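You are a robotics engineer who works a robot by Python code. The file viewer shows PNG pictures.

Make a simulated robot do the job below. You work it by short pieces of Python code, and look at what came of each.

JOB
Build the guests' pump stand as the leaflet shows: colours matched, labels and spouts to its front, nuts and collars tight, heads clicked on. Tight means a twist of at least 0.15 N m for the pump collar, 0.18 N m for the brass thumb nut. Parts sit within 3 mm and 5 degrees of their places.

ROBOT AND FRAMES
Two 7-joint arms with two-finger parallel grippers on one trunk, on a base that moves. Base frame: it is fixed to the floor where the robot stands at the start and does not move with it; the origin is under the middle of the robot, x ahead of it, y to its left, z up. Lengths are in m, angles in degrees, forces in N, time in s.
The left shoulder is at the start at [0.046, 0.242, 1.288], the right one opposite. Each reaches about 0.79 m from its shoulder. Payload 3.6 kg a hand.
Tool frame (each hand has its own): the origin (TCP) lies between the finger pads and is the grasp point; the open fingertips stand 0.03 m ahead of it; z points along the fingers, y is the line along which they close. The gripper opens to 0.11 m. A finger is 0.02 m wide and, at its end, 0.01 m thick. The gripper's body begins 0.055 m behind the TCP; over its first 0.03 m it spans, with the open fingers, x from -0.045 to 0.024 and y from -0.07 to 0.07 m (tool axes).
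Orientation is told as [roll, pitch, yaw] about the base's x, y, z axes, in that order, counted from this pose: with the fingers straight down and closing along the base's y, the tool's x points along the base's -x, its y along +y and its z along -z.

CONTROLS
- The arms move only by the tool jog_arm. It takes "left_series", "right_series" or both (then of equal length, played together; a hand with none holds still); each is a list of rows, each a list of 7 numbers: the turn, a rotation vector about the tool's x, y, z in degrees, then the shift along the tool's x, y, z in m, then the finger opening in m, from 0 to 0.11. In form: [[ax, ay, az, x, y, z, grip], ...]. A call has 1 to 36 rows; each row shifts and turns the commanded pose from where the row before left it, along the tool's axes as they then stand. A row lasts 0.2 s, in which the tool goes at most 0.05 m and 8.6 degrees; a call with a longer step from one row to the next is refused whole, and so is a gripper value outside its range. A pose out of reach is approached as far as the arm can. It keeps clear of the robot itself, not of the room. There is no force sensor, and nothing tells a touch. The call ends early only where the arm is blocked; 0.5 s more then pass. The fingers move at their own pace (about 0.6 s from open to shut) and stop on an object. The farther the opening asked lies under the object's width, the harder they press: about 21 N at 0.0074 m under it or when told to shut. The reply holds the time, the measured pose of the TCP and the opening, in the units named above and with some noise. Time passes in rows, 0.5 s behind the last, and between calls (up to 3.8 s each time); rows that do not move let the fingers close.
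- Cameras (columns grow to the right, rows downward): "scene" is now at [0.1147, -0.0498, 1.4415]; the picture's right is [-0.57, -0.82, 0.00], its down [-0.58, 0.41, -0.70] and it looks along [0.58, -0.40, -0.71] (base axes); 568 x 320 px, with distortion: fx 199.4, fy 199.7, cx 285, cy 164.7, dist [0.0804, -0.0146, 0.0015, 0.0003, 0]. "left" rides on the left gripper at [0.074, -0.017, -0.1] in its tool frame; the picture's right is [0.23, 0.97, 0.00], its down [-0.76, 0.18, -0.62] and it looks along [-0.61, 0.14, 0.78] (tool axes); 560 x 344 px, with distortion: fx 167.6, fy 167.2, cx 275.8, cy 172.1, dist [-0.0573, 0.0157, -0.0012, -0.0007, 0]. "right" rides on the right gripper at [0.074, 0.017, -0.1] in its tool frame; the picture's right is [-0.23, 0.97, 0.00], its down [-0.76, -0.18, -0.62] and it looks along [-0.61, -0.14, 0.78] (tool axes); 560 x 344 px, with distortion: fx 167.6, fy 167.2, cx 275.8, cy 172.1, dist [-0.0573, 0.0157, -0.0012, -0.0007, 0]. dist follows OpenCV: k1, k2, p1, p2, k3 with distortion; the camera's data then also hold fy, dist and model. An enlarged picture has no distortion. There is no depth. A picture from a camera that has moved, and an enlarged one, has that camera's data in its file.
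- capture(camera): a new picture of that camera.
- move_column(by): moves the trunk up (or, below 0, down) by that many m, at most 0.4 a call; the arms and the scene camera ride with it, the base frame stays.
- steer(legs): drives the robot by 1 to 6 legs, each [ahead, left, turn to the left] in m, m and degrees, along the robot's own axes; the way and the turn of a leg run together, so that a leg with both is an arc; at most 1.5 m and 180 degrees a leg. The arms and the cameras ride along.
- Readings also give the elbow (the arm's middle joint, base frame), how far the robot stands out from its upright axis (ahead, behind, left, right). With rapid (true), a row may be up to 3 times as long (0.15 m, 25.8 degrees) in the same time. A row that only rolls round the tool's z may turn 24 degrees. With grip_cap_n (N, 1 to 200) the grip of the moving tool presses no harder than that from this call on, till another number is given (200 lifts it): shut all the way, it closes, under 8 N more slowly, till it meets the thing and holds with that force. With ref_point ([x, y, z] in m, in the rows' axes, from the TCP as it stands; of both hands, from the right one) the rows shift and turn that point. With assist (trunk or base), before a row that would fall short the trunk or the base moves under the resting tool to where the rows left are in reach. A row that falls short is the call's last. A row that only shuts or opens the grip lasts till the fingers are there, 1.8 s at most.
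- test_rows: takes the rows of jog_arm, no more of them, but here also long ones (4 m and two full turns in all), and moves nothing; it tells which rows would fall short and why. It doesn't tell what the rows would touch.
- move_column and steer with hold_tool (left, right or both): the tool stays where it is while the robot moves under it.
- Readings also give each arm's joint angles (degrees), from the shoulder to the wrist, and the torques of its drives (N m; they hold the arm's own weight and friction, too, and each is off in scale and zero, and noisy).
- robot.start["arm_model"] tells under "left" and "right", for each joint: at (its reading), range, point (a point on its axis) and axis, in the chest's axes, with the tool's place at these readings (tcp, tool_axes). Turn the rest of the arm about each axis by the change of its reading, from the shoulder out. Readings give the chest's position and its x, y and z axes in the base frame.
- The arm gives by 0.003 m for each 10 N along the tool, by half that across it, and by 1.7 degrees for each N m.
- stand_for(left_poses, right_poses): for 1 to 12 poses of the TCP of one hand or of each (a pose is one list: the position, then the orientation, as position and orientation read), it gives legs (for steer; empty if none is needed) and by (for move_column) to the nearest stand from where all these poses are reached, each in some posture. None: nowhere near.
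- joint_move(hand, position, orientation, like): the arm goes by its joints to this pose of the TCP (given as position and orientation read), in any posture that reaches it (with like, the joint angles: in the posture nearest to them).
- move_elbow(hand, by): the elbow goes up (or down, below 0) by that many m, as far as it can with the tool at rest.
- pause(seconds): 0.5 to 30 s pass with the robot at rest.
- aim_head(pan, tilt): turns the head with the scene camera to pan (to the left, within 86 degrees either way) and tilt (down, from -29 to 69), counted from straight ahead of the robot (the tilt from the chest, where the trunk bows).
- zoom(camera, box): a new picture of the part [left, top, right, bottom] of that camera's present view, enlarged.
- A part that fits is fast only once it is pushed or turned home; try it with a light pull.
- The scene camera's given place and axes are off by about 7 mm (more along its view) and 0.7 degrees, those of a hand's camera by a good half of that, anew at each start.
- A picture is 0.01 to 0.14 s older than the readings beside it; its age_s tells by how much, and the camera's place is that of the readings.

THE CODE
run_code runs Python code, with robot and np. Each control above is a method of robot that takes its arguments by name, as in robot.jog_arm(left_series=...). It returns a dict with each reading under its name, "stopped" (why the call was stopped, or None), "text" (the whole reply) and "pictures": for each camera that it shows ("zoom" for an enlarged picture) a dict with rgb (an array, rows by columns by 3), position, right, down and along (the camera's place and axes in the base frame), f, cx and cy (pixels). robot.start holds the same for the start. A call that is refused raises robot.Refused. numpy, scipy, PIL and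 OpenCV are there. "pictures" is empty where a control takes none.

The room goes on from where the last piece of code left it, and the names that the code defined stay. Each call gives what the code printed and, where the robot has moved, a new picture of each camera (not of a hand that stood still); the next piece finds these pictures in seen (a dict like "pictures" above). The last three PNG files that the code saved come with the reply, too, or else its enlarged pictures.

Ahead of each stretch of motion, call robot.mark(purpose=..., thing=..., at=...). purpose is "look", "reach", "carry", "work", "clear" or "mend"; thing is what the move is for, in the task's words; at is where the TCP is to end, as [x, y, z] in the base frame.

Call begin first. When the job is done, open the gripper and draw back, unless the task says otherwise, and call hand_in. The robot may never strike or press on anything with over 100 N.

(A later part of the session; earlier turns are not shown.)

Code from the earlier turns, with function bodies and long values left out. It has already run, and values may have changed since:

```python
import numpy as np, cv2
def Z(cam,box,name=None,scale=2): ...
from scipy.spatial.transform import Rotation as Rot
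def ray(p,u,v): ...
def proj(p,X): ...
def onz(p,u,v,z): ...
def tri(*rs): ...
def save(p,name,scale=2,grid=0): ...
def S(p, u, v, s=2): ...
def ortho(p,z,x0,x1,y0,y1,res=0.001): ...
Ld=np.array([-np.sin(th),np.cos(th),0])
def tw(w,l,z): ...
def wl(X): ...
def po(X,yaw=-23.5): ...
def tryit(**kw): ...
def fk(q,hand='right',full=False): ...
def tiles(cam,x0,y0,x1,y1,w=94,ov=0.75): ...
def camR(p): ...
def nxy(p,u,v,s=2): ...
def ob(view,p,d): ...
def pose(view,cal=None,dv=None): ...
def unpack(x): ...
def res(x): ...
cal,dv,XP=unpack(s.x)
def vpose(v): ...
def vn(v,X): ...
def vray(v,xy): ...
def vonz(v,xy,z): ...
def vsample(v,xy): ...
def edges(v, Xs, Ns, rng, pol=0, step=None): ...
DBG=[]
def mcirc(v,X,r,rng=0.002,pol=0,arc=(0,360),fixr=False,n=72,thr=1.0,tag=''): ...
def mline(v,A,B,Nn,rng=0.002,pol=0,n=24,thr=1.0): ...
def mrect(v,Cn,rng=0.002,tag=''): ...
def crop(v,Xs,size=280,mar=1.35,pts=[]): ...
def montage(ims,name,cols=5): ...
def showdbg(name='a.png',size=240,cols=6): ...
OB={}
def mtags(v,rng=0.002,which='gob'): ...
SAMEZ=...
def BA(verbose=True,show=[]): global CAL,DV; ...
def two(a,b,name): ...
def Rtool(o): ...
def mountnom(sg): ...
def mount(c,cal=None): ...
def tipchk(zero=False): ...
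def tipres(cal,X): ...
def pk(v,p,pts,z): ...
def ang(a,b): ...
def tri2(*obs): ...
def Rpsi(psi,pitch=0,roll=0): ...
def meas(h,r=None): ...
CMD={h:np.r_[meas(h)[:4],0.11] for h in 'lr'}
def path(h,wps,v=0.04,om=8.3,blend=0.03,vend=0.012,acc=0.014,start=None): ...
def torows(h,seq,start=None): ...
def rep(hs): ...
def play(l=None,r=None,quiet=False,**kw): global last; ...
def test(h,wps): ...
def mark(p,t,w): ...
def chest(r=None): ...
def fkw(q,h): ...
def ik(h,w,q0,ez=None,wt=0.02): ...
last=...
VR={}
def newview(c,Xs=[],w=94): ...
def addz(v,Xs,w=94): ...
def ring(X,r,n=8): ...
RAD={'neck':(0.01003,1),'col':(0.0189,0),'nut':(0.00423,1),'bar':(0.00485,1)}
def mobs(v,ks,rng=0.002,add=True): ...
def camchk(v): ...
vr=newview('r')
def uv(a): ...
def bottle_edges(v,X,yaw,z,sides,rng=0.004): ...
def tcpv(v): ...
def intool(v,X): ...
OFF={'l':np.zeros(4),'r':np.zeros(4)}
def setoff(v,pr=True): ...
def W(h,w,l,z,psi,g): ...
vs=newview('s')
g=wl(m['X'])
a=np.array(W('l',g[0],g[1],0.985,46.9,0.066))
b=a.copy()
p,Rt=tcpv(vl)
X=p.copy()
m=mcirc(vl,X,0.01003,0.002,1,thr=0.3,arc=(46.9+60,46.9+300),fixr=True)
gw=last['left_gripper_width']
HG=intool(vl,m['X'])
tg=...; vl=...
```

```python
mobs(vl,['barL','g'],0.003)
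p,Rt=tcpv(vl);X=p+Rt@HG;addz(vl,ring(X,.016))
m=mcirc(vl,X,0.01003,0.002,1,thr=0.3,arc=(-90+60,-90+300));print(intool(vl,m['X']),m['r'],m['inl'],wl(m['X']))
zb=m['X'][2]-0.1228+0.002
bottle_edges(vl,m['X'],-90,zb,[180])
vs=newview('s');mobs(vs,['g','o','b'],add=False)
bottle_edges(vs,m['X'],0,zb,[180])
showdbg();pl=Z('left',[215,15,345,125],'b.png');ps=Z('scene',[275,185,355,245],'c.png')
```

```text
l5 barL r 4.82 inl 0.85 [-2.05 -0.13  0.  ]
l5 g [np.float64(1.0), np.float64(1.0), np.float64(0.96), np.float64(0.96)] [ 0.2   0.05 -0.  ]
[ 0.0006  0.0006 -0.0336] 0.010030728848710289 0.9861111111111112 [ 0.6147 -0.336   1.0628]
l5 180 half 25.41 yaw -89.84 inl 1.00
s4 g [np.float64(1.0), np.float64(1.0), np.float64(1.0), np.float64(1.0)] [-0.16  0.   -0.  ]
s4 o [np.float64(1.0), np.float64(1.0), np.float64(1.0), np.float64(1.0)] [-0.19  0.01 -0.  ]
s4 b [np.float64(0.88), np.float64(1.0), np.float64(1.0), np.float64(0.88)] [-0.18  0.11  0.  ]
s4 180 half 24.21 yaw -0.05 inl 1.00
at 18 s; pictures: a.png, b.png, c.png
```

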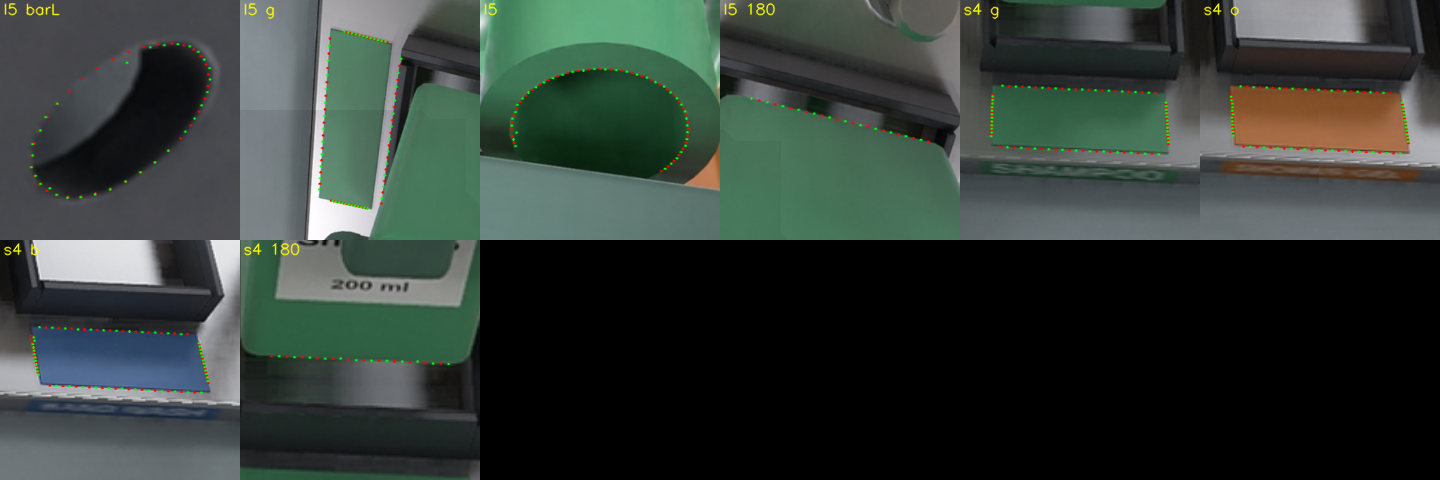

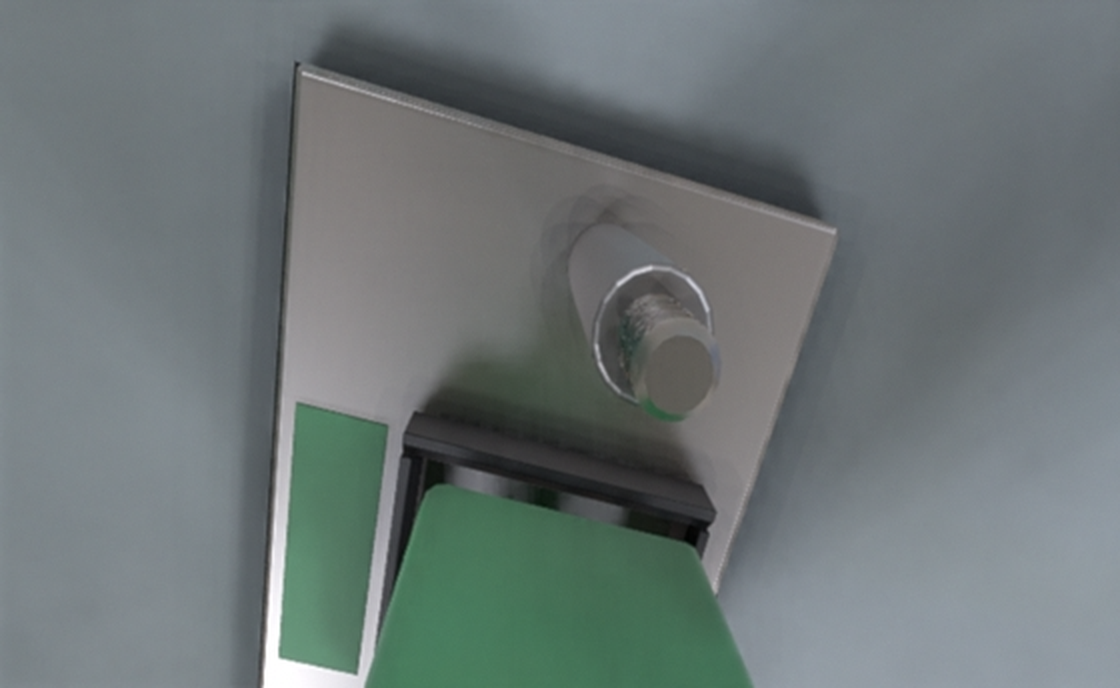

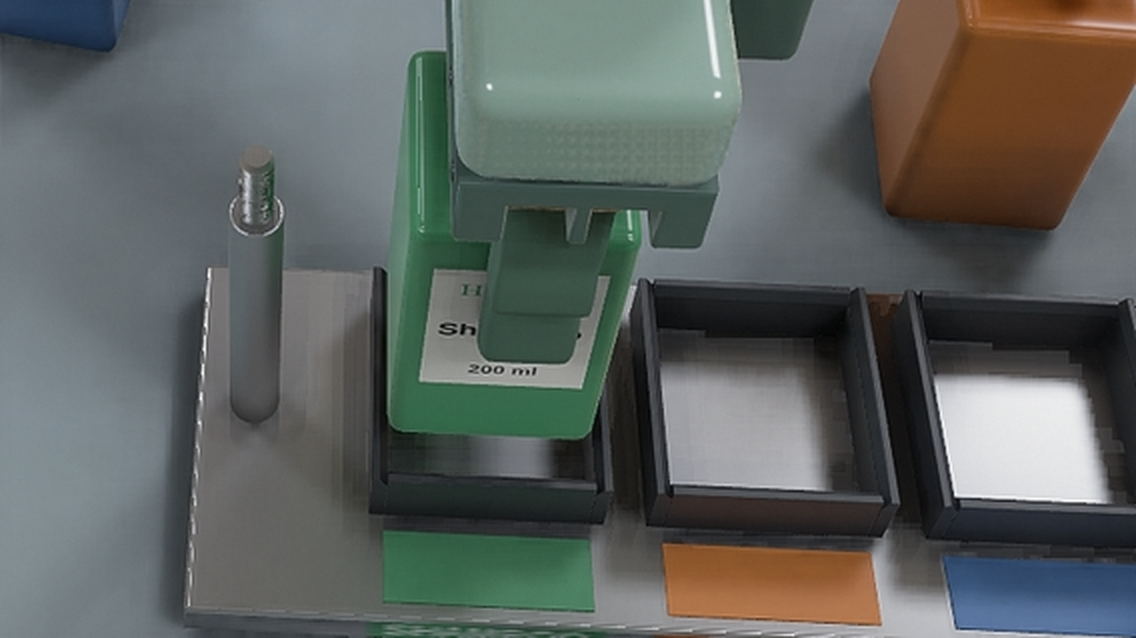

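```python
MODE=[None]
_vs=vsample
def vsample(v,xy):
    I=_vs(v,xy)
    if MODE[0]=='sat':
        s=(I.max(-1)-I.min(-1))/(I.max(-1)+40)*200;return np.stack([s,s*0,s*0],-1)
    return I
def mtags(v,rng=0.002,which='gob',add=True):
    for c in which:
        ks=[c+'FL',c+'FR',c+'BR',c+'BL'];MODE[0]='sat';o=mrect(v,[XP[k] for k in ks],rng,tag=c);MODE[0]=None
        if o:
            Q=np.array([X for X,q in o]);sz=np.array([np.linalg.norm(Q[i]-Q[i-1]) for i in range(4)]);ok=np.abs(sz-[.018,.052,.018,.052]).max()<0.0011
            for k,(X,q) in zip(ks,o):
                if add:OB.pop((v,k),None)
                if q>0.8 and ok and add:OB[v,k]=(vn(v,X)[0],0.0006)
            print(v,c,ok,(sz*1000).round(1),[float(round(q,2)) for X,q in o],np.round(wl(Q.mean(0)-np.mean([XP[k] for k in ks],0))*1000,2))
for v in ['s0','r0','s1','r1','r2','s2']:mtags(v,0.002)
for k in [k for k in OB if k[0] in('s3','s4')]:del OB[k]
mtags(vl,0.003,'g')
OB[vl,'postL']=(nxy(pl,679,374),0.001)
showdbg()
BA(2,show=['neckO','neckB','postL','postR','gFL','oFL','bFR','nutR','colM']);tipchk()
setoff(vl);p,Rt=tcpv(vl);print(wl(p+Rt@HG))
```

```text
s0 g True [18.5 52.  17.2 52.5] [0.75, 0.75, 0.29, 0.29] [0.   0.17 0.  ]
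s0 o True [18.4 52.3 18.6 52.4] [1.0, 1.0, 0.88, 0.88] [0.31 0.1  0.  ]
s0 b True [18.8 52.3 19.  52.8] [1.0, 1.0, 0.88, 0.88] [ 0.33  0.08 -0.  ]
r0 g True [19.  51.8 18.7 52.3] [1.0, 1.0, 0.96, 0.96] [0.41 0.11 0.  ]
r0 o True [18.8 51.8 18.5 52.3] [1.0, 1.0, 0.79, 0.79] [0.32 0.15 0.  ]
r0 b True [18.2 52.  18.4 52.2] [1.0, 1.0, 1.0, 1.0] [0.04 0.06 0.  ]
s1 g True [18.6 52.  18.5 52. ] [1.0, 1.0, 1.0, 1.0] [0.26 0.02 0.  ]
s1 o True [18.6 52.3 18.5 52.3] [1.0, 1.0, 1.0, 1.0] [0.24 0.06 0.  ]
s1 b True [18.7 52.3 18.6 52.2] [1.0, 1.0, 1.0, 1.0] [ 0.32 -0.02 -0.  ]
r1 g True [18.3 52.4 18.2 52.4] [1.0, 1.0, 1.0, 1.0] [ 0.15 -0.05  0.  ]
r1 o True [18.2 52.2 18.2 52.5] [1.0, 1.0, 1.0, 1.0] [ 0.13 -0.03  0.  ]
r1 b True [18.4 52.  18.6 52.6] [1.0, 1.0, 1.0, 1.0] [ 0.21  0.05 -0.  ]
r2 b True [18.1 52.2 18.1 52. ] [1.0, 1.0, 1.0, 1.0] [ 0.06 -0.08 -0.  ]
s2 g True [18.6 52.  18.5 52. ] [1.0, 1.0, 1.0, 1.0] [0.26 0.02 0.  ]
s2 o True [18.7 52.3 18.4 52.4] [1.0, 1.0, 1.0, 1.0] [0.23 0.07 0.  ]
s2 b True [18.5 52.3 18.5 52.2] [1.0, 1.0, 1.0, 1.0] [ 0.25 -0.01 -0.  ]
l5 g True [18.  51.9 17.8 51.9] [1.0, 1.0, 1.0, 1.0] [-1.3   0.12 -0.  ]
rms 0.41 outliers []
s [0.19 0.27 0.02] [-0.62  0.96 -2.14] +- [0.09 0.07 0.06] [0.79 1.28 1.24]
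r [ 0.43 -0.09  0.08] [-5.41  0.21  0.73] +- [0.09 0.06 0.06] [0.22 0.94 1.14]
l [-0.52 -0.26  0.38] [0.38 0.26 5.35] +- [0.13 0.11 0.07] [0.32 0.95 1.15]
l1 [-0.006  0.002 -0.025] [-0.33 -0.02  0.11]
l2 [ 0.002 -0.004  0.001] [0.16 0.09 0.05]
l3 [-0.02   0.007 -0.02 ] [-0.39 -0.57  0.19]
l5 [-0.033 -0.032  0.024] [ 0.92 -0.07  0.  ]
r0 [0.078 0.038 0.007] [-0.15  0.22 -0.11]
r1 [-0.019  0.018  0.032] [-0.73 -0.04 -0.21]
r2 [-0.031  0.013 -0.024] [ 0.55  0.27 -0.02]
s0 [-0.004  0.007  0.006] [-0.28  0.05  0.14]
s1 [ 0.001 -0.001 -0.005] [ 0.14  0.06 -0.06]
s2 [-0.    -0.007 -0.005] [ 0.12 -0.   -0.09]
neckO [ 0.7063 -0.48    1.0187] [0.45 0.44 1.49]
neckB [ 0.7574 -0.2091  1.0187] [0.48 0.41 1.49]
postL [ 0.6143 -0.2769  1.025 ] [0.45 0.38 1.51]
postR [ 0.6142 -0.5372  1.025 ] [0.73 1.02 1.53]
gFL [ 0.5615 -0.3106  0.9085] [0.4  0.35 1.5 ]
oFL [ 0.5613 -0.3806  0.9085] [0.42 0.38 1.5 ]
bFR [ 0.5614 -0.5028  0.9084] [0.45 0.43 1.5 ]
nutR [ 0.5941 -0.5806  0.9119] [0.49 0.5  1.5 ]
colM [ 0.6835 -0.1334  0.9157] [0.49 0.37 1.52]
l -1 n [  9.6 -55.   26.8]
l -1 f [ -9.3 -55.   27. ]
l 1 n [ 9.8 55.  26.2]
l 1 f [-9.5 55.  26.9]
r -1 n [  9.6 -55.   26.7]
r -1 f [ -9.7 -55.   27.2]
r 1 n [ 9.5 55.  27. ]
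r 1 f [-9.2 55.  27.2]
l5 true-cmd mm [ 0.35  0.38 -0.77] deg [0.03 0.13 0.25]
[ 0.6156 -0.3357  1.0628]
at 18 s; pictures: a.png
```

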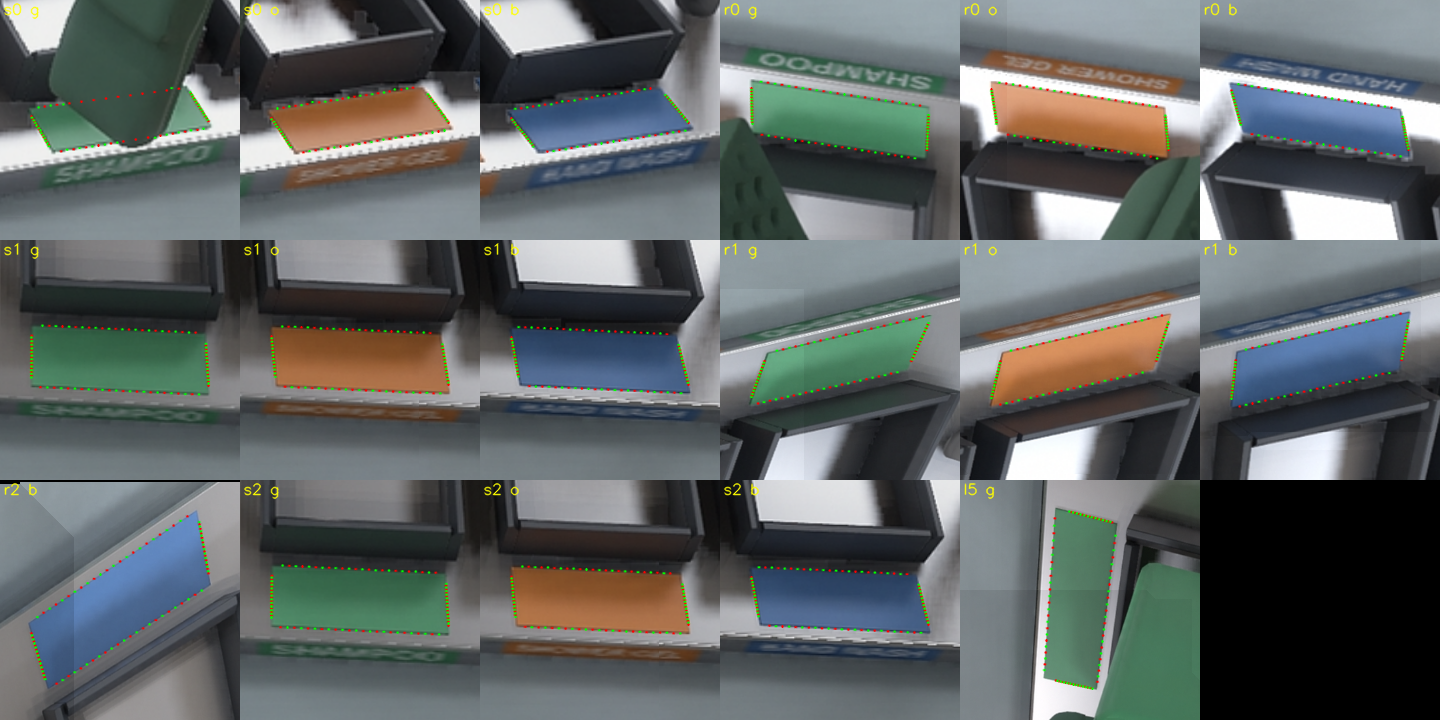

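```python
SC=np.array([0.6143,-0.4067]);PK={'g':SC+[0,.07],'o':SC,'b':SC-[0,.07]}
cur=wl(p+Rt@HG);d=np.r_[PK['g']-cur[:2],1.0302-cur[2]];a=CMD['l'].copy();a[:2]+=d[:2];a[2]-=0.008;a[3]-=0.2;b=a.copy();b[2]=CMD['l'][2]+d[2]
mark('carry','green bottle',b)
play(l=path('l',[a,b],v=0.012,vend=0.006,blend=0.003))
def held_neck(h,psi,H):
    v=newview(h);p,Rt=tcpv(v);X=p+Rt@H;addz(v,ring(X,.016))
    m=mcirc(v,X,0.01003,0.002,1,thr=0.3,arc=(psi+60,psi+300));print('neck in tool',(intool(v,m['X'])*1000).round(2),'r %.2f'%(m['r']*1000),m['inl'],wl(m['X']));return v,m
vl,m=held_neck('l',-90,HG);setoff(vl);mobs(vl,['g','barL'])
showdbg();ps=Z('scene',[275,185,355,245],'c.png')
```

```text
t 19.0 rows 4
l at [ 0.6128 -0.3374  0.9976] psi -90.2 rp -0.1 -0.1 err mm [-0.5  0.2  0.2] cmdpsi -90.2 grip 0.0499 q [60.3, 2.1, -70.7, 92.5, 105.9, -134.7, 39.7] tq [17.02, -3.49, 4.74, 3.81, 0.06, -0.28, 0.17]
neck in tool [  0.54   0.62 -33.57] r 10.10 0.9722222222222222 [ 0.6145 -0.3371  1.0304]
l6 true-cmd mm [ 0.49 -0.05 -0.55] deg [-0.14  0.11 -0.03]
l6 g True [17.9 51.9 17.8 52. ] [1.0, 0.33, 0.33, 0.96] [ 0.56 -0.12  0.  ]
l6 barL r 4.82 inl 0.76 [ 0.26 -0.63  0.  ]
at 19 s; pictures: scene, left, a.png, c.png
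```

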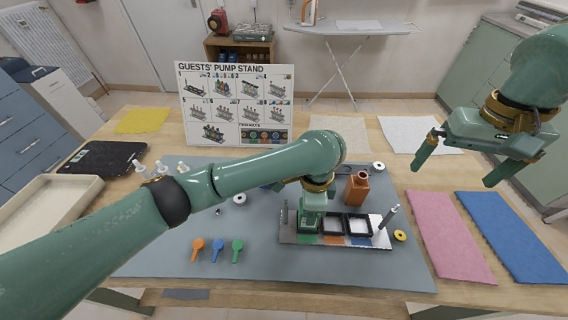

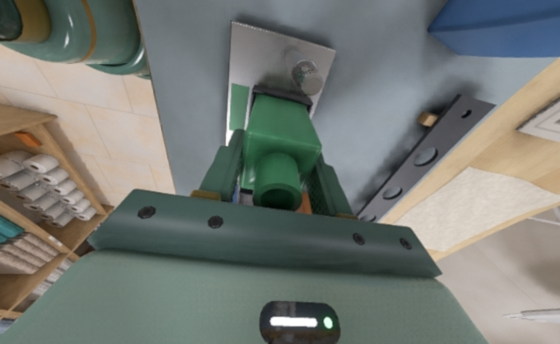

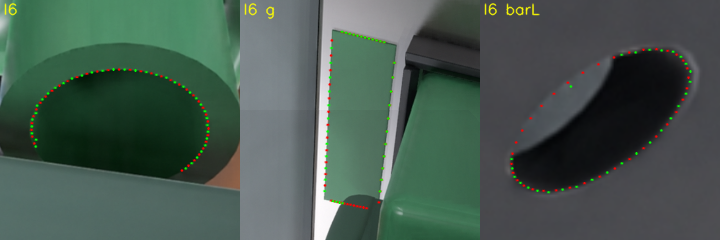

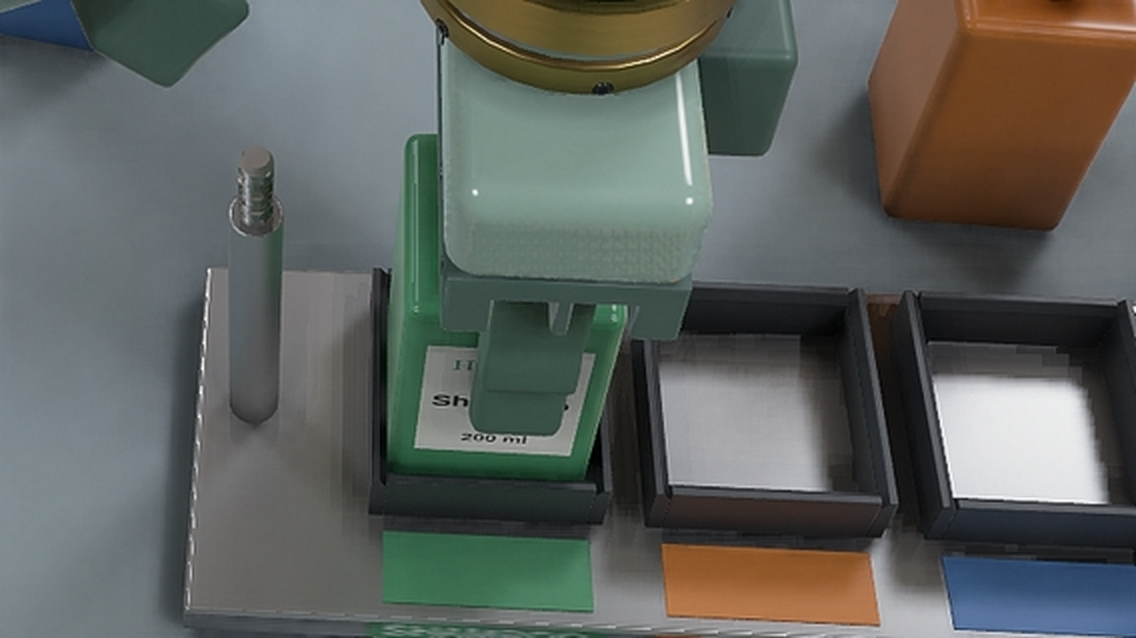

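```python
c=CMD['l'].copy();b=wl(XP['neckB']);o=wl(XP['neckO'])
mark('clear','green bottle',np.r_[c[:2],1.075])
s0=[np.r_[c[:4],0.06],np.r_[c[:4],0.075]]
s1=path('l',[[c[0],c[1],1.085,c[3],0.08],W('l',b[0],b[1],1.085,-99.8,0.08),W('l',b[0],b[1],1.055,-99.8,0.08)],blend=[0.02,0.02],start=s0[-1])
sl=np.vstack([s0,s1])
sr=path('r',[W('r',o[0],o[1],1.11,-2.9,0.08),W('r',o[0],o[1],1.06,-2.9,0.08)],blend=0.04)
print(len(sl),len(sr))
play(l=sl[:5],quiet=True) if 0 else None
sr=np.vstack([np.tile(CMD['r'],(max(0,len(sl)-len(sr)+1),1)),sr])
mark('reach','blue bottle and orange bottle',sl[-1])
play(l=sl,r=sr)
vl=newview('l');mobs(vl,['neckB','barL','colM']);vr=newview('r');mobs(vr,['neckO','nutR','o','b']);camchk(vl);camchk(vr)
vs=newview('s');mobs(vs,['g','o','b'],add=False)
showdbg()
```

```text
13 8
t 23.5 rows 14
l at [ 0.7562 -0.2069  1.0559] psi -99.7 rp 0.1 0.0 err mm [-0.7  2.1  0.3] cmdpsi -99.8 grip 0.0796 q [69.6, 12.7, -57.4, 75.8, 110.6, -137.2, 3.8] tq [19.76, -1.58, 4.29, 3.49, 0.04, 0.13, 0.17]
r at [ 0.7055 -0.4801  1.0595] psi -3.2 rp -0.2 0.1 err mm [-0.2  0.1 -0.3] cmdpsi -3.1 grip 0.0800 q [93.4, 39.3, -95.8, 97.9, -122.8, 101.3, -149.7] tq [17.14, 0.17, 7.81, -0.07, 0.0, 0.03, 0.03]
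l7 neckB r 10.09 inl 1.00 [-0.48 -0.69  0.  ]
l7 barL r 4.92 inl 1.00 [-0.78 -0.61  0.  ]
l7 colM r 18.98 inl 0.97 [-0.45 -0.53  0.  ]
r3 neckO r 10.11 inl 1.00 [ 0.6  -0.36  0.  ]
r3 nutR r 4.46 inl 0.62 [ 0.86 -0.37  0.  ]
l7 cam-TCP minus reading mm [ 0.7  -0.27 -0.43] deg [-0.1  -0.05  0.07]  minus cmd [-0.01  1.83 -0.08] [-0.12 -0.14  0.14]
r3 cam-TCP minus reading mm [0.46 0.39 0.91] deg [ 0.01 -0.14  0.03]  minus cmd [0.26 0.49 0.62] [-0.18 -0.03 -0.12]
s5 g True [18.5 51.9 18.4 52.1] [1.0, 1.0, 1.0, 1.0] [-0.12 -0.12 -0.  ]
s5 o True [18.9 52.2 18.7 52.4] [1.0, 1.0, 1.0, 1.0] [-0.09 -0.08  0.  ]
s5 b True [18.6 52.2 18.7 52.3] [1.0, 1.0, 1.0, 1.0] [-0.1  -0.07 -0.  ]
at 24 s; pictures: scene, right, left, a.png
```

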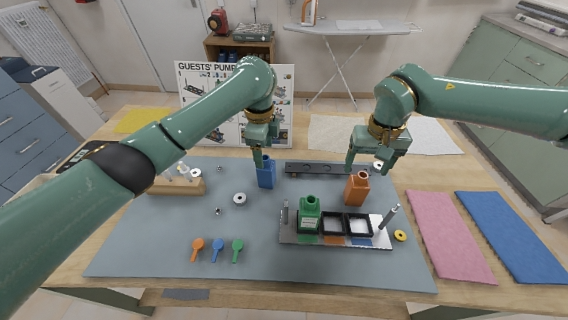

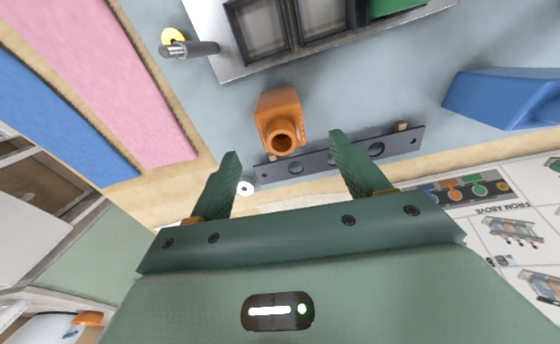

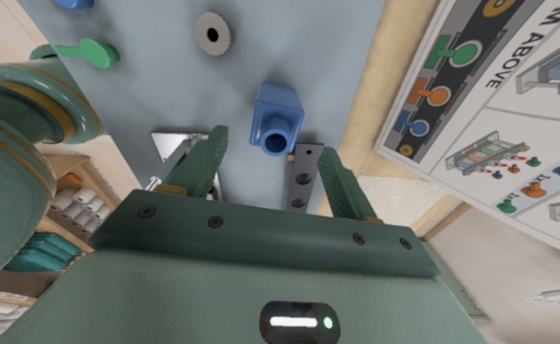

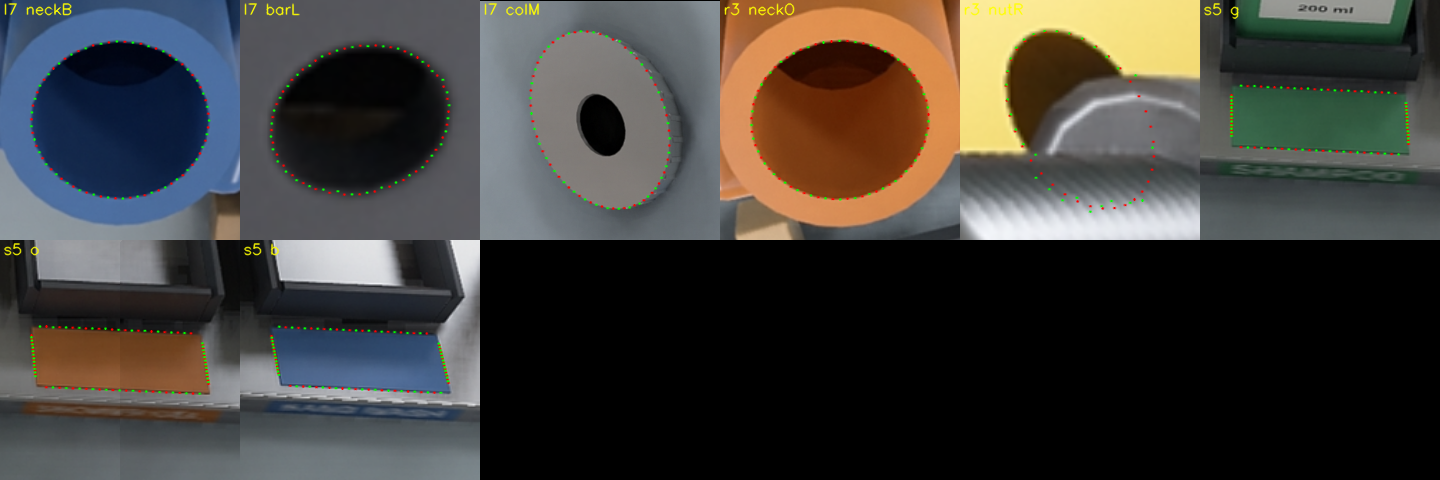

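```python
mobs(vr,['colR','barL','barR']);DBG.clear()
BA(1,show=['neckO','neckB','postL','postR']);setoff(vl);setoff(vr)
b=wl(XP['neckB']);o=wl(XP['neckO'])
tl=W('l',b[0],b[1],0.985,-99.8,0.072);tr_=W('r',o[0],o[1],0.985,-2.9,0.072)
mark('reach','blue bottle and orange bottle',tl)
play(l=path('l',[tl],v=0.025),r=path('r',[tr_],v=0.025))
vl,ml=held_neck('l',-99.8,np.array([0,0,-0.0337]));setoff(vl)
vr,mr=held_neck('r',-2.9,np.array([0,0,-0.0337]));setoff(vr)
HB=intool(vl,ml['X']);HO=intool(vr,mr['X'])
if max(np.abs(HB[:2]).max(),np.abs(HO[:2]).max())<0.0025 and min(ml['inl'],mr['inl'])>0.7:
    play(l=[np.r_[CMD['l'][:4],0]],r=[np.r_[CMD['r'][:4],0]])
    vl,ml=held_neck('l',-99.8,HB*[1,0,1]);vr,mr=held_neck('r',-2.9,HO*[1,0,1]);HB=intool(vl,ml['X']);HO=intool(vr,mr['X'])
showdbg()
```

```text
r3 colR r 19.11 inl 0.78 [ 0.63 -0.28  0.  ]
r3 barL r 5.03 inl 1.00 [ 0.59 -0.22  0.  ]
r3 barR r 4.99 inl 1.00 [ 0.69 -0.38  0.  ]
rms 0.40 outliers []
s [0.2  0.27 0.03] [-0.52  0.91 -2.04] +- [0.08 0.07 0.06] [0.73 1.24 1.22]
r [ 0.43 -0.09  0.08] [-5.41  0.19  0.72] +- [0.08 0.06 0.06] [0.21 0.94 1.14]
l [-0.57 -0.24  0.37] [0.32 0.12 5.23] +- [0.07 0.08 0.06] [0.25 0.92 1.14]
neckO [ 0.7064 -0.4801  1.0187] [0.36 0.35 1.47]
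neckB [ 0.7575 -0.2092  1.0187] [0.35 0.32 1.47]
postL [ 0.6143 -0.277   1.0249] [0.36 0.31 1.49]
postR [ 0.6143 -0.5374  1.0249] [0.69 0.96 1.5 ]
l7 true-cmd mm [ 0.53  2.31 -0.1 ] deg [-0.11 -0.17  0.16]
r3 true-cmd mm [-0.21  0.7   0.54] deg [-0.19 -0.03 -0.13]
t 25.3 rows 5
l at [ 0.7573 -0.2115  0.9837] psi -100.0 rp -0.2 0.0 err mm [ 0.4  0.1 -1.4] cmdpsi -100.0 grip 0.0729 q [60.9, 9.7, -54.5, 71.2, 94.8, -128.5, -7.6] tq [19.22, -1.8, 3.94, 4.42, 0.05, 0.14, 0.17]
r at [ 0.7061 -0.4819  0.9855] psi -2.9 rp 0.2 0.0 err mm [-0.4 -1.1  1. ] cmdpsi -2.8 grip 0.0719 q [84.9, 38.2, -97.5, 94.4, -125.7, 92.3, -147.3] tq [16.66, 0.46, 7.28, 0.46, 0.11, -0.02, -0.01]
neck in tool [  1.32   0.   -33.7 ] r 10.08 0.9444444444444444 [ 0.7576 -0.2091  1.018 ]
l8 true-cmd mm [ 0.37  1.21 -0.83] deg [ 0.1   0.07 -0.21]
neck in tool [  0.31   1.76 -33.69] r 9.91 1.0 [ 0.7047 -0.4799  1.0206]
r4 true-cmd mm [-1.66 -0.76  2.47] deg [ 0.22 -0.01 -0.05]
t 27.2 rows 1
l at [ 0.7571 -0.2118  0.9839] psi -100.0 rp -0.2 0.0 err mm [ 0.2 -0.2 -1.2] cmdpsi -100.0 grip 0.0495 q [61.0, 9.7, -54.5, 71.2, 95.0, -128.5, -7.5] tq [19.06, -1.56, 3.67, 4.64, 0.08, 0.1, 0.13]
r at [ 0.7062 -0.4821  0.9841] psi -2.9 rp -0.2 0.0 err mm [-0.4 -1.3 -0.4] cmdpsi -2.8 grip 0.0495 q [85.0, 37.8, -97.7, 94.1, -125.9, 92.6, -147.1] tq [15.8, 0.36, 6.83, 0.74, 0.15, 0.02, 0.01]
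neck in tool [  0.5    0.36 -33.7 ] r 10.19 0.9861111111111112 [ 0.7577 -0.2102  1.0182]
neck in tool [  0.04  -0.25 -33.69] r 9.94 1.0 [ 0.7065 -0.4809  1.0197]
at 27 s; pictures: scene, right, left, a.png
```

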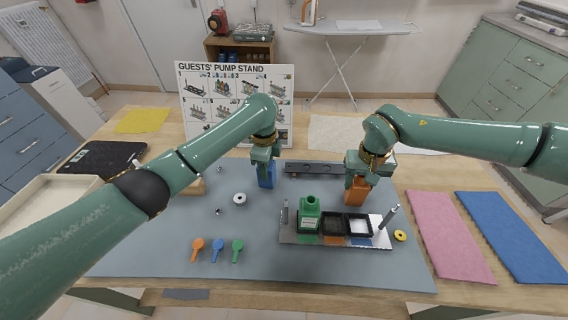

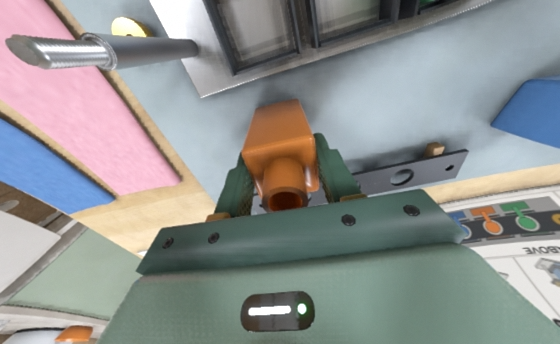

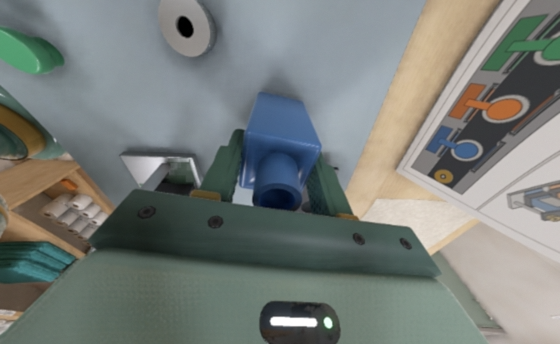

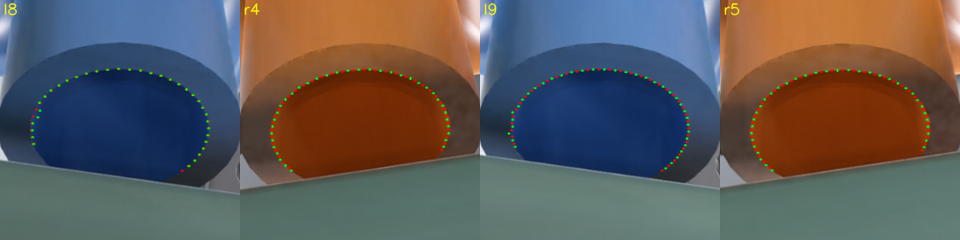

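```python
def held(h,H,r,psi=None,arc=(60,300),pol=1,rng=0.002,thr=0.3,v=None,rt=None,scale=True):
    # circle of known radius, level in the tool frame; depth from its size
    v=v or newview(h);p,Rt=tcpv(v);X=p+Rt@H;addz(v,ring(X,r+.004));psi=CMD[h][3];t,_=vpose(v)
    for i in range(2):
        m=mcirc(v,X,r,rng,pol,thr=thr,arc=(psi+arc[0],psi+arc[1]))
        if m is None:print('no fit');return v,None
        X=t+(m['X']-t)*((r/m['r']) if scale else 1);rng=min(rng,.001)
        if i==0:DBG.pop()
    H=intool(v,X);print('in tool mm',(H*1000).round(2),'r %.2f inl %.2f'%(m['r']*1000,m['inl']),'at',wl(X));return v,H
_,HB=held('l',HB,.01005,v=vl);_,HO=held('r',HO,.01005,v=vr);DBG.clear()
c=CMD['r'].copy();tg=[PK['o'][0],PK['o'][1],1.03,-90,0]
mark('carry','orange bottle',tg)
play(r=path('r',[[c[0],c[1],1.04,c[3]-12,0],[0.668,-0.418,1.05,-82,0],[tg[0],tg[1],1.045,-90,0],tg],blend=[0.02,0.025,0.008]))
vr,HO=held('r',HO,.01005);mobs(vr,['o','g','barL'],0.003);camchk(vr)
vs=newview('s');mobs(vs,['g','o','b'],add=False)
showdbg();pr=Z('right',[200,15,345,125],'b.png');ps=Z('scene',[295,185,375,245],'c.png')
```

```text
in tool mm [  1.47   0.13 -34.56] r 10.06 inl 0.99 at [ 0.7576 -0.2092  1.019 ]
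in tool mm [ -0.76  -0.39 -32.98] r 10.05 inl 1.00 at [ 0.7073 -0.4811  1.019 ]
t 30.4 rows 14
r at [ 0.6138 -0.4075  1.0306] psi -89.8 rp 0.1 -0.2 err mm [-0.5 -0.8  0.6] cmdpsi -90.0 grip 0.0496 q [77.2, 34.3, -83.5, 115.5, -141.8, 114.2, -48.2] tq [14.63, 0.52, 7.34, 1.79, -0.09, -0.12, 0.04]
in tool mm [ -0.88  -0.4  -32.84] r 10.04 inl 0.99 at [ 0.6141 -0.4066  1.0647]
r6 barL none
r6 cam-TCP minus reading mm [0.77 1.61 1.25] deg [0.06 0.   0.18]  minus cmd [0.25 0.86 1.85] [-0.14 -0.1   0.38]
s6 g True [18.5 51.6 18.4 51.8] [1.0, 1.0, 1.0, 1.0] [-0.02  0.12 -0.  ]
s6 o True [19.  52.2 18.7 52.3] [1.0, 1.0, 1.0, 1.0] [-0.04 -0.05  0.  ]
s6 b True [18.6 52.2 18.5 52.1] [1.0, 1.0, 1.0, 1.0] [-0.08 -0.1  -0.  ]
at 30 s; pictures: scene, right, a.png, b.png, c.png
```

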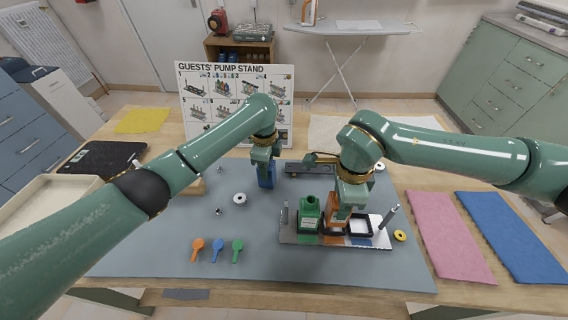

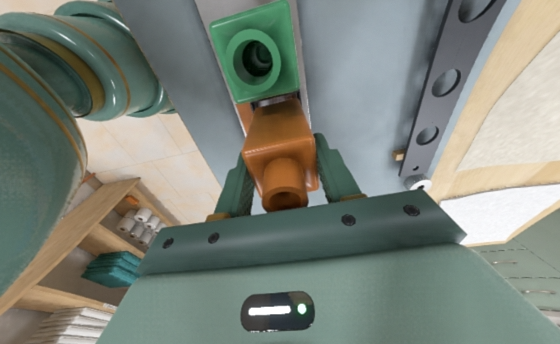

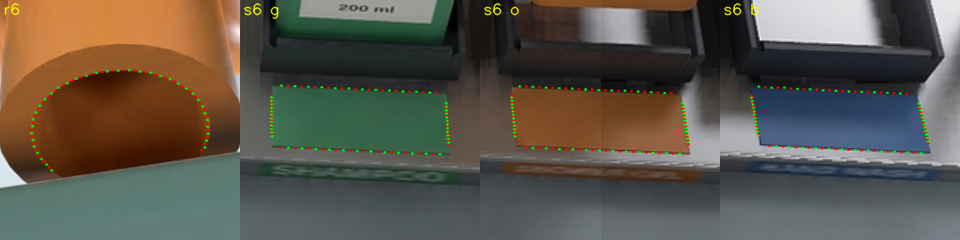

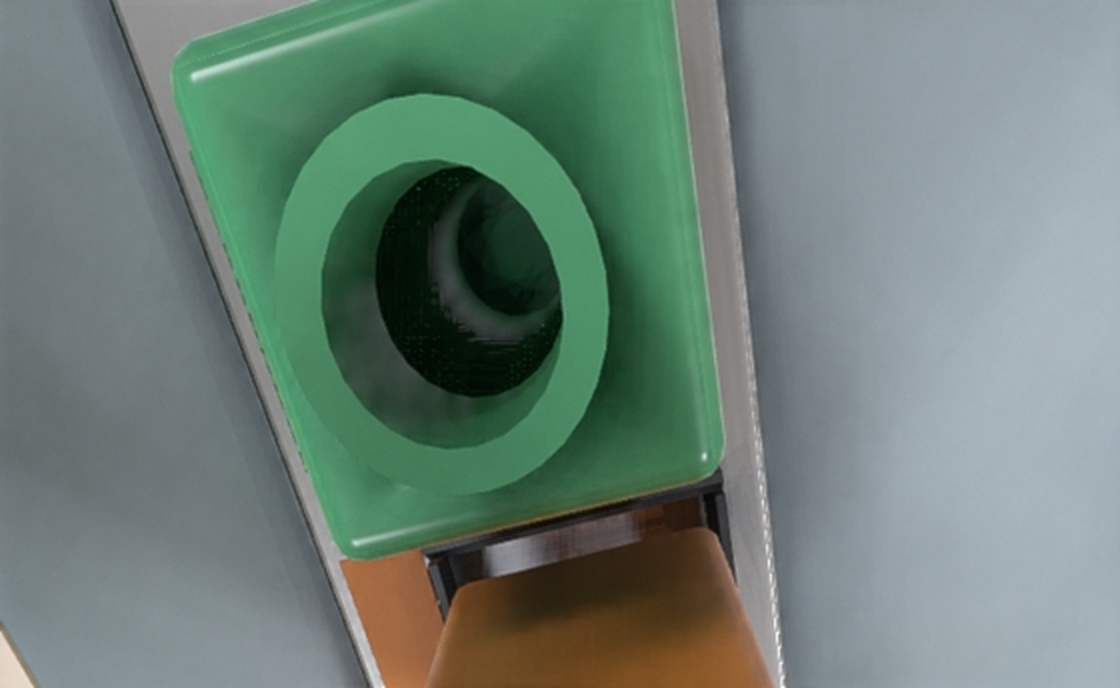

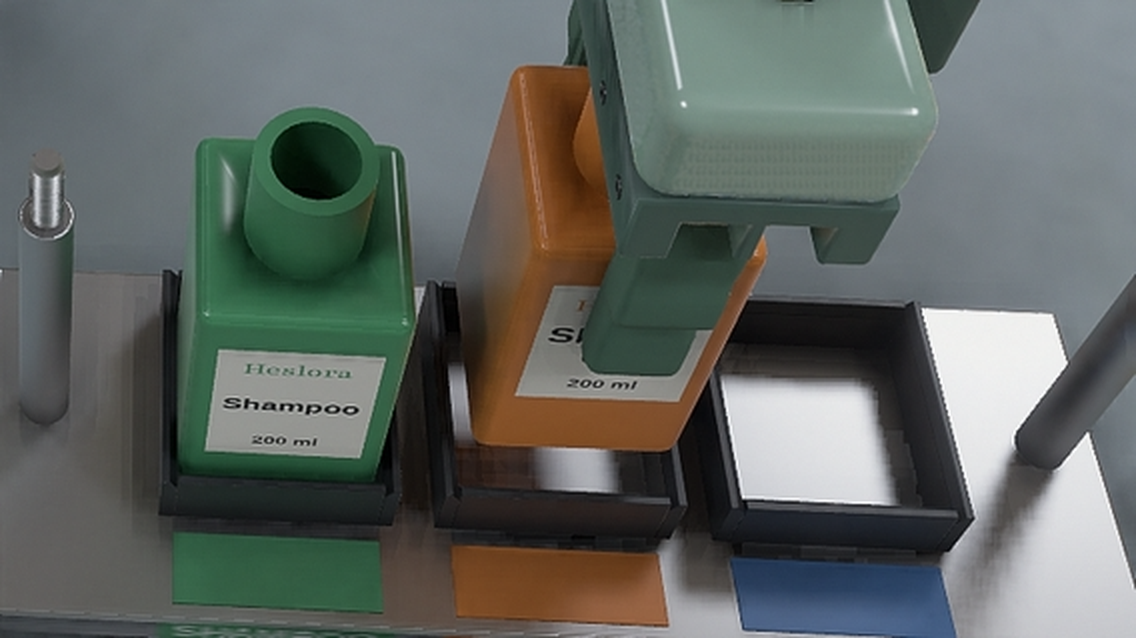

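```python
def tri_on(k):
    rs=[]
    for (v,n),(xy,sg) in OB.items():
        if n==k:t,d=vray(v,xy);rs.append((t,d[0]))
    return tri(*rs)
XP['neck1']=tw(*PK['g'],1.0307);RAD['neck']=(0.01005,1)
mobs(vs,['neck1']);mobs(vr,['barR'],0.003)
addz(vr,ring(XP['neck1'],.018));m=mcirc(vr,XP['neck1'],0.01005,0.0015,1);print(m['r'],m['inl'],wl(m['X']));OB[vr,'neck1']=(m['xy'],0.0005)
for l in (.07,0,-.07):
    k='hole%d'%(l*100);XP[k]=(XP['barL']+XP['barR'])/2+l*Ld
RAD['hole']=(0.01525,1)
for v in ['s1','s2']:
    for k in ['hole7','hole0','hole-7']:
        m=mcirc(v,XP[k],0.01525,0.001);OB[v,k]=(m['xy'],0.0006);print(v,k,m['r'],m['inl'])
for k in ['hole0','hole-7']:
    addz(vr,ring(XP[k],.017));m=mcirc(vr,XP[k],0.01525,0.002,tag=k);print(k,m['r'],m['inl'],wl(m['X']-XP[k])*1000)
    if m['inl']>.75:OB[vr,k]=(m['xy'],0.0006)
SAMEZ[5]+=['hole7','hole0','hole-7']
showdbg();BA(1,show=['neck1']);setoff(vr);p,Rt=tcpv(vr);cur=wl(p+Rt@HO);bot=wl(p+Rt@(HO+[0,0,.1228]));print(cur,bot)
if np.abs(bot[:2]-PK['o']).max()<0.003:
    d=np.r_[PK['o']-bot[:2],XP['neck1'][2]-0.0004-cur[2]];a=CMD['r'].copy();a[:2]+=d[:2];a[2]-=0.008;a[3]-=OFF['r'][3];b=a.copy();b[2]=CMD['r'][2]+d[2]
    mark('carry','orange bottle',b)
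    play(r=path('r',[a,b],v=0.012,vend=0.006,blend=0.003))
    vr,H2=held('r',HO,.01005);mobs(vr,['neck1']);DBG.clear()
    ps=Z('scene',[295,185,375,245],'c.png')
```

```text
s6 neck1 r 10.10 inl 1.00 [-0.83  0.15  0.  ]
r6 barR r 5.05 inl 0.76 [ 0.97 -0.77  0.  ]
0.010261436354058434 0.9444444444444444 [ 0.6126 -0.3368  1.0307]
s1 hole7 0.015145864849732061 0.8194444444444444
s1 hole0 0.015222255193936966 0.9305555555555556
s1 hole-7 0.0152925839119582 0.9305555555555556
s2 hole7 0.015156409397847933 0.8611111111111112
s2 hole0 0.015236517641254697 0.9305555555555556
s2 hole-7 0.015283719034901375 0.9305555555555556
hole0 0.015387192107616044 0.9305555555555556 [ 0.976  -0.1585  0.    ]
hole-7 0.01552169740670752 0.9027777777777778 [ 0.9644 -0.639   0.    ]
rms 0.39 outliers []
s [0.21 0.26 0.03] [-0.38  0.99 -2.04] +- [0.07 0.06 0.05] [0.67 1.21 1.21]
r [ 0.42 -0.09  0.08] [-5.41  0.13  0.71] +- [0.07 0.06 0.06] [0.2  0.93 1.14]
l [-0.57 -0.23  0.37] [0.3  0.16 5.18] +- [0.07 0.08 0.06] [0.25 0.92 1.14]
neck1 [ 0.6126 -0.3365  1.0321] [0.41 0.38 1.64]
r6 true-cmd mm [0.01 1.06 1.44] deg [-0.13 -0.08  0.37]
[ 0.6139 -0.4064  1.0643] [ 0.614  -0.4067  0.9415]
t 31.4 rows 4
r at [ 0.613  -0.4068  0.9977] psi -90.2 rp -0.1 -0.3 err mm [-1.6 -0.1  0.3] cmdpsi -90.4 grip 0.0496 q [73.5, 34.0, -85.2, 113.6, -144.0, 110.4, -47.1] tq [16.03, 0.69, 7.44, 1.69, -0.43, -0.21, 0.01]
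in tool mm [ -0.8   -0.39 -32.88] r 10.06 inl 0.96 at [ 0.6142 -0.4084  1.0305]
r7 neck1 r 9.92 inl 1.00 [ 0.99 -1.73  0.  ]
at 31 s; pictures: scene, right, a.png, c.png
```

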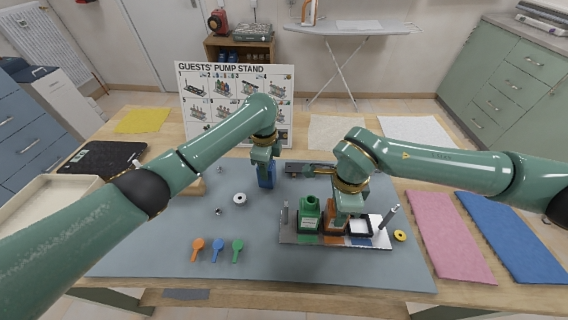

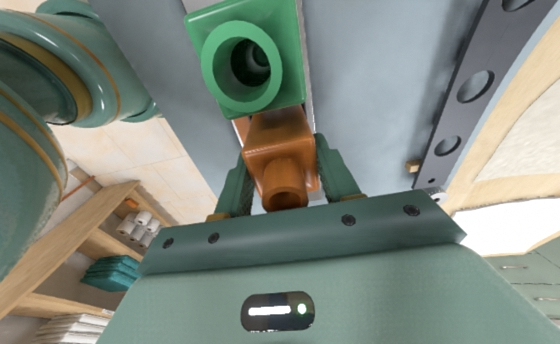

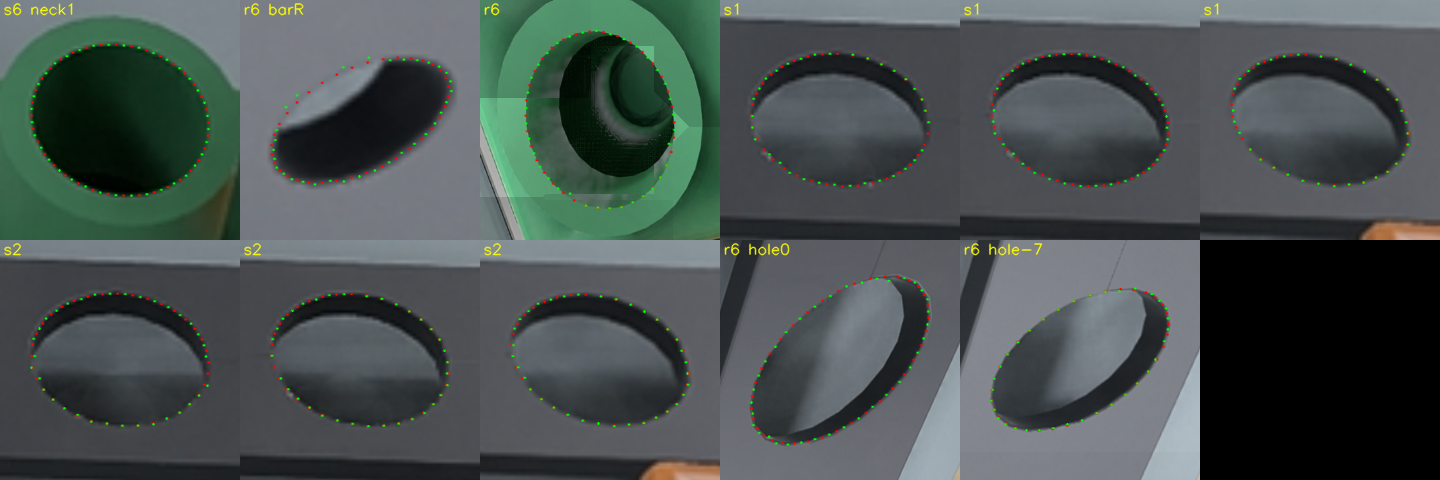

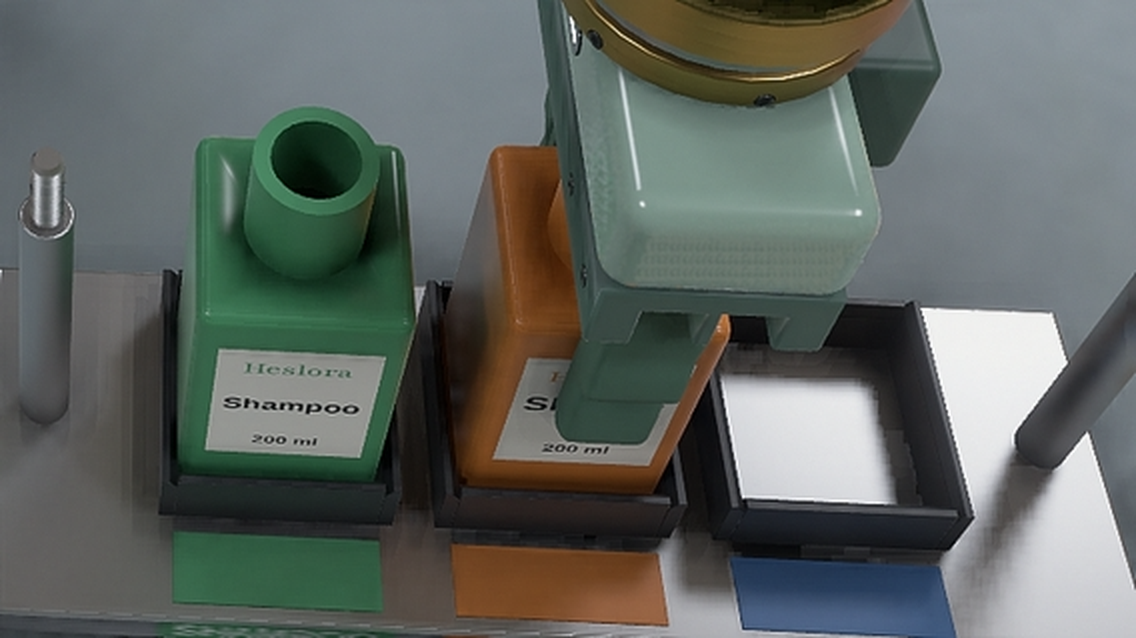

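```python
c=CMD['r'].copy();pk_r=[0.66,-0.73,1.10,-90,0.07]
s0=[np.r_[c[:4],0.06],np.r_[c[:4],0.07]]
sr=np.vstack([s0,path('r',[[c[0],c[1],1.09,c[3],0.07],pk_r],blend=0.02,start=s0[-1])])
c=CMD['l'].copy();tg=[PK['b'][0],PK['b'][1]+0.001,1.03,-270,0]
sl=path('l',[[c[0],c[1],1.06,c[3]-15,0],[0.72,-0.25,1.145,-170,0],[tg[0],tg[1],1.145,-266,0],[tg[0],tg[1],1.10,-270,0],tg],blend=[0.03,0.04,0.02,0.01])
print(len(sr),len(sl))
sl=np.vstack([np.tile(c,(2,1)),sl])
for i in range(0,len(sl),3):print(i,sl[i].round(3),sr[min(i,len(sr)-1)].round(3))
mark('carry','blue bottle',tg)
play(l=sl,r=sr)
vl,HB=held('l',HB,.01005);camchk(vl)
vs=newview('s');mobs(vs,['g','o','b'],add=False)
showdbg();pl=Z('left',[200,15,345,125],'b.png');ps=Z('scene',[315,185,405,250],'c.png')
```

```text
15 26
0 [  0.757  -0.212   0.985 -99.963   0.   ] [  0.615  -0.407   0.997 -90.366   0.06 ]
3 [   0.757   -0.212    1.027 -108.411    0.   ] [  0.615  -0.407   1.041 -90.366   0.07 ]
6 [   0.745   -0.224    1.087 -132.54     0.   ] [  0.625  -0.483   1.092 -90.28    0.07 ]
9 [   0.729   -0.242    1.124 -156.798    0.   ] [  0.642  -0.601   1.096 -90.146   0.07 ]
12 [   0.708   -0.277    1.144 -181.055    0.   ] [  0.656  -0.701   1.099 -90.032   0.07 ]
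15 [   0.681   -0.333    1.145 -205.313    0.   ] [  0.66  -0.73   1.1  -90.     0.07]
18 [   0.654   -0.39     1.145 -229.57     0.   ] [  0.66  -0.73   1.1  -90.     0.07]
21 [   0.628   -0.447    1.145 -253.827    0.   ] [  0.66  -0.73   1.1  -90.     0.07]
24 [   0.614   -0.476    1.083 -270.       0.   ] [  0.66  -0.73   1.1  -90.     0.07]
27 [   0.614   -0.476    1.03  -270.       0.   ] [  0.66  -0.73   1.1  -90.     0.07]
t 37.9 rows 28
l at [ 0.6139 -0.4745  1.0289] psi -270.1 rp 0.1 0.0 err mm [-0.4  1.2 -1.1] cmdpsi -270.0 grip 0.0495 q [72.4, -23.4, -76.1, 59.5, 102.9, -121.6, -149.6] tq [16.2, -6.24, 4.33, 3.64, 0.07, 0.17, 0.19]
r at [ 0.6581 -0.7325  1.1006] psi -90.2 rp -0.1 0.0 err mm [-1.9 -2.5  0.6] cmdpsi -90.0 grip 0.0696 q [87.9, 74.0, -82.0, 98.7, -128.4, 112.8, -102.4] tq [11.7, 0.61, 7.48, -0.02, -0.03, -0.01, 0.03]
in tool mm [  1.18   0.21 -34.34] r 10.04 inl 0.99 at [ 0.6134 -0.4779  1.0638]
l10 cam-TCP minus reading mm [-0.27 -2.19  0.59] deg [-0.   -0.13 -0.03]  minus cmd [-0.63 -1.04 -0.51] [-0.   -0.03 -0.13]
s7 g True [18.6 51.8 18.5 52. ] [1.0, 1.0, 1.0, 1.0] [-0.09  0.03 -0.  ]
s7 o True [18.8 52.3 18.6 52.4] [1.0, 1.0, 1.0, 1.0] [-0.18 -0.09  0.  ]
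s7 b True [18.5 52.3 18.6 52.3] [1.0, 1.0, 1.0, 1.0] [-0.15 -0.03 -0.  ]
at 38 s; pictures: scene, right, left, a.png, b.png, c.png
```

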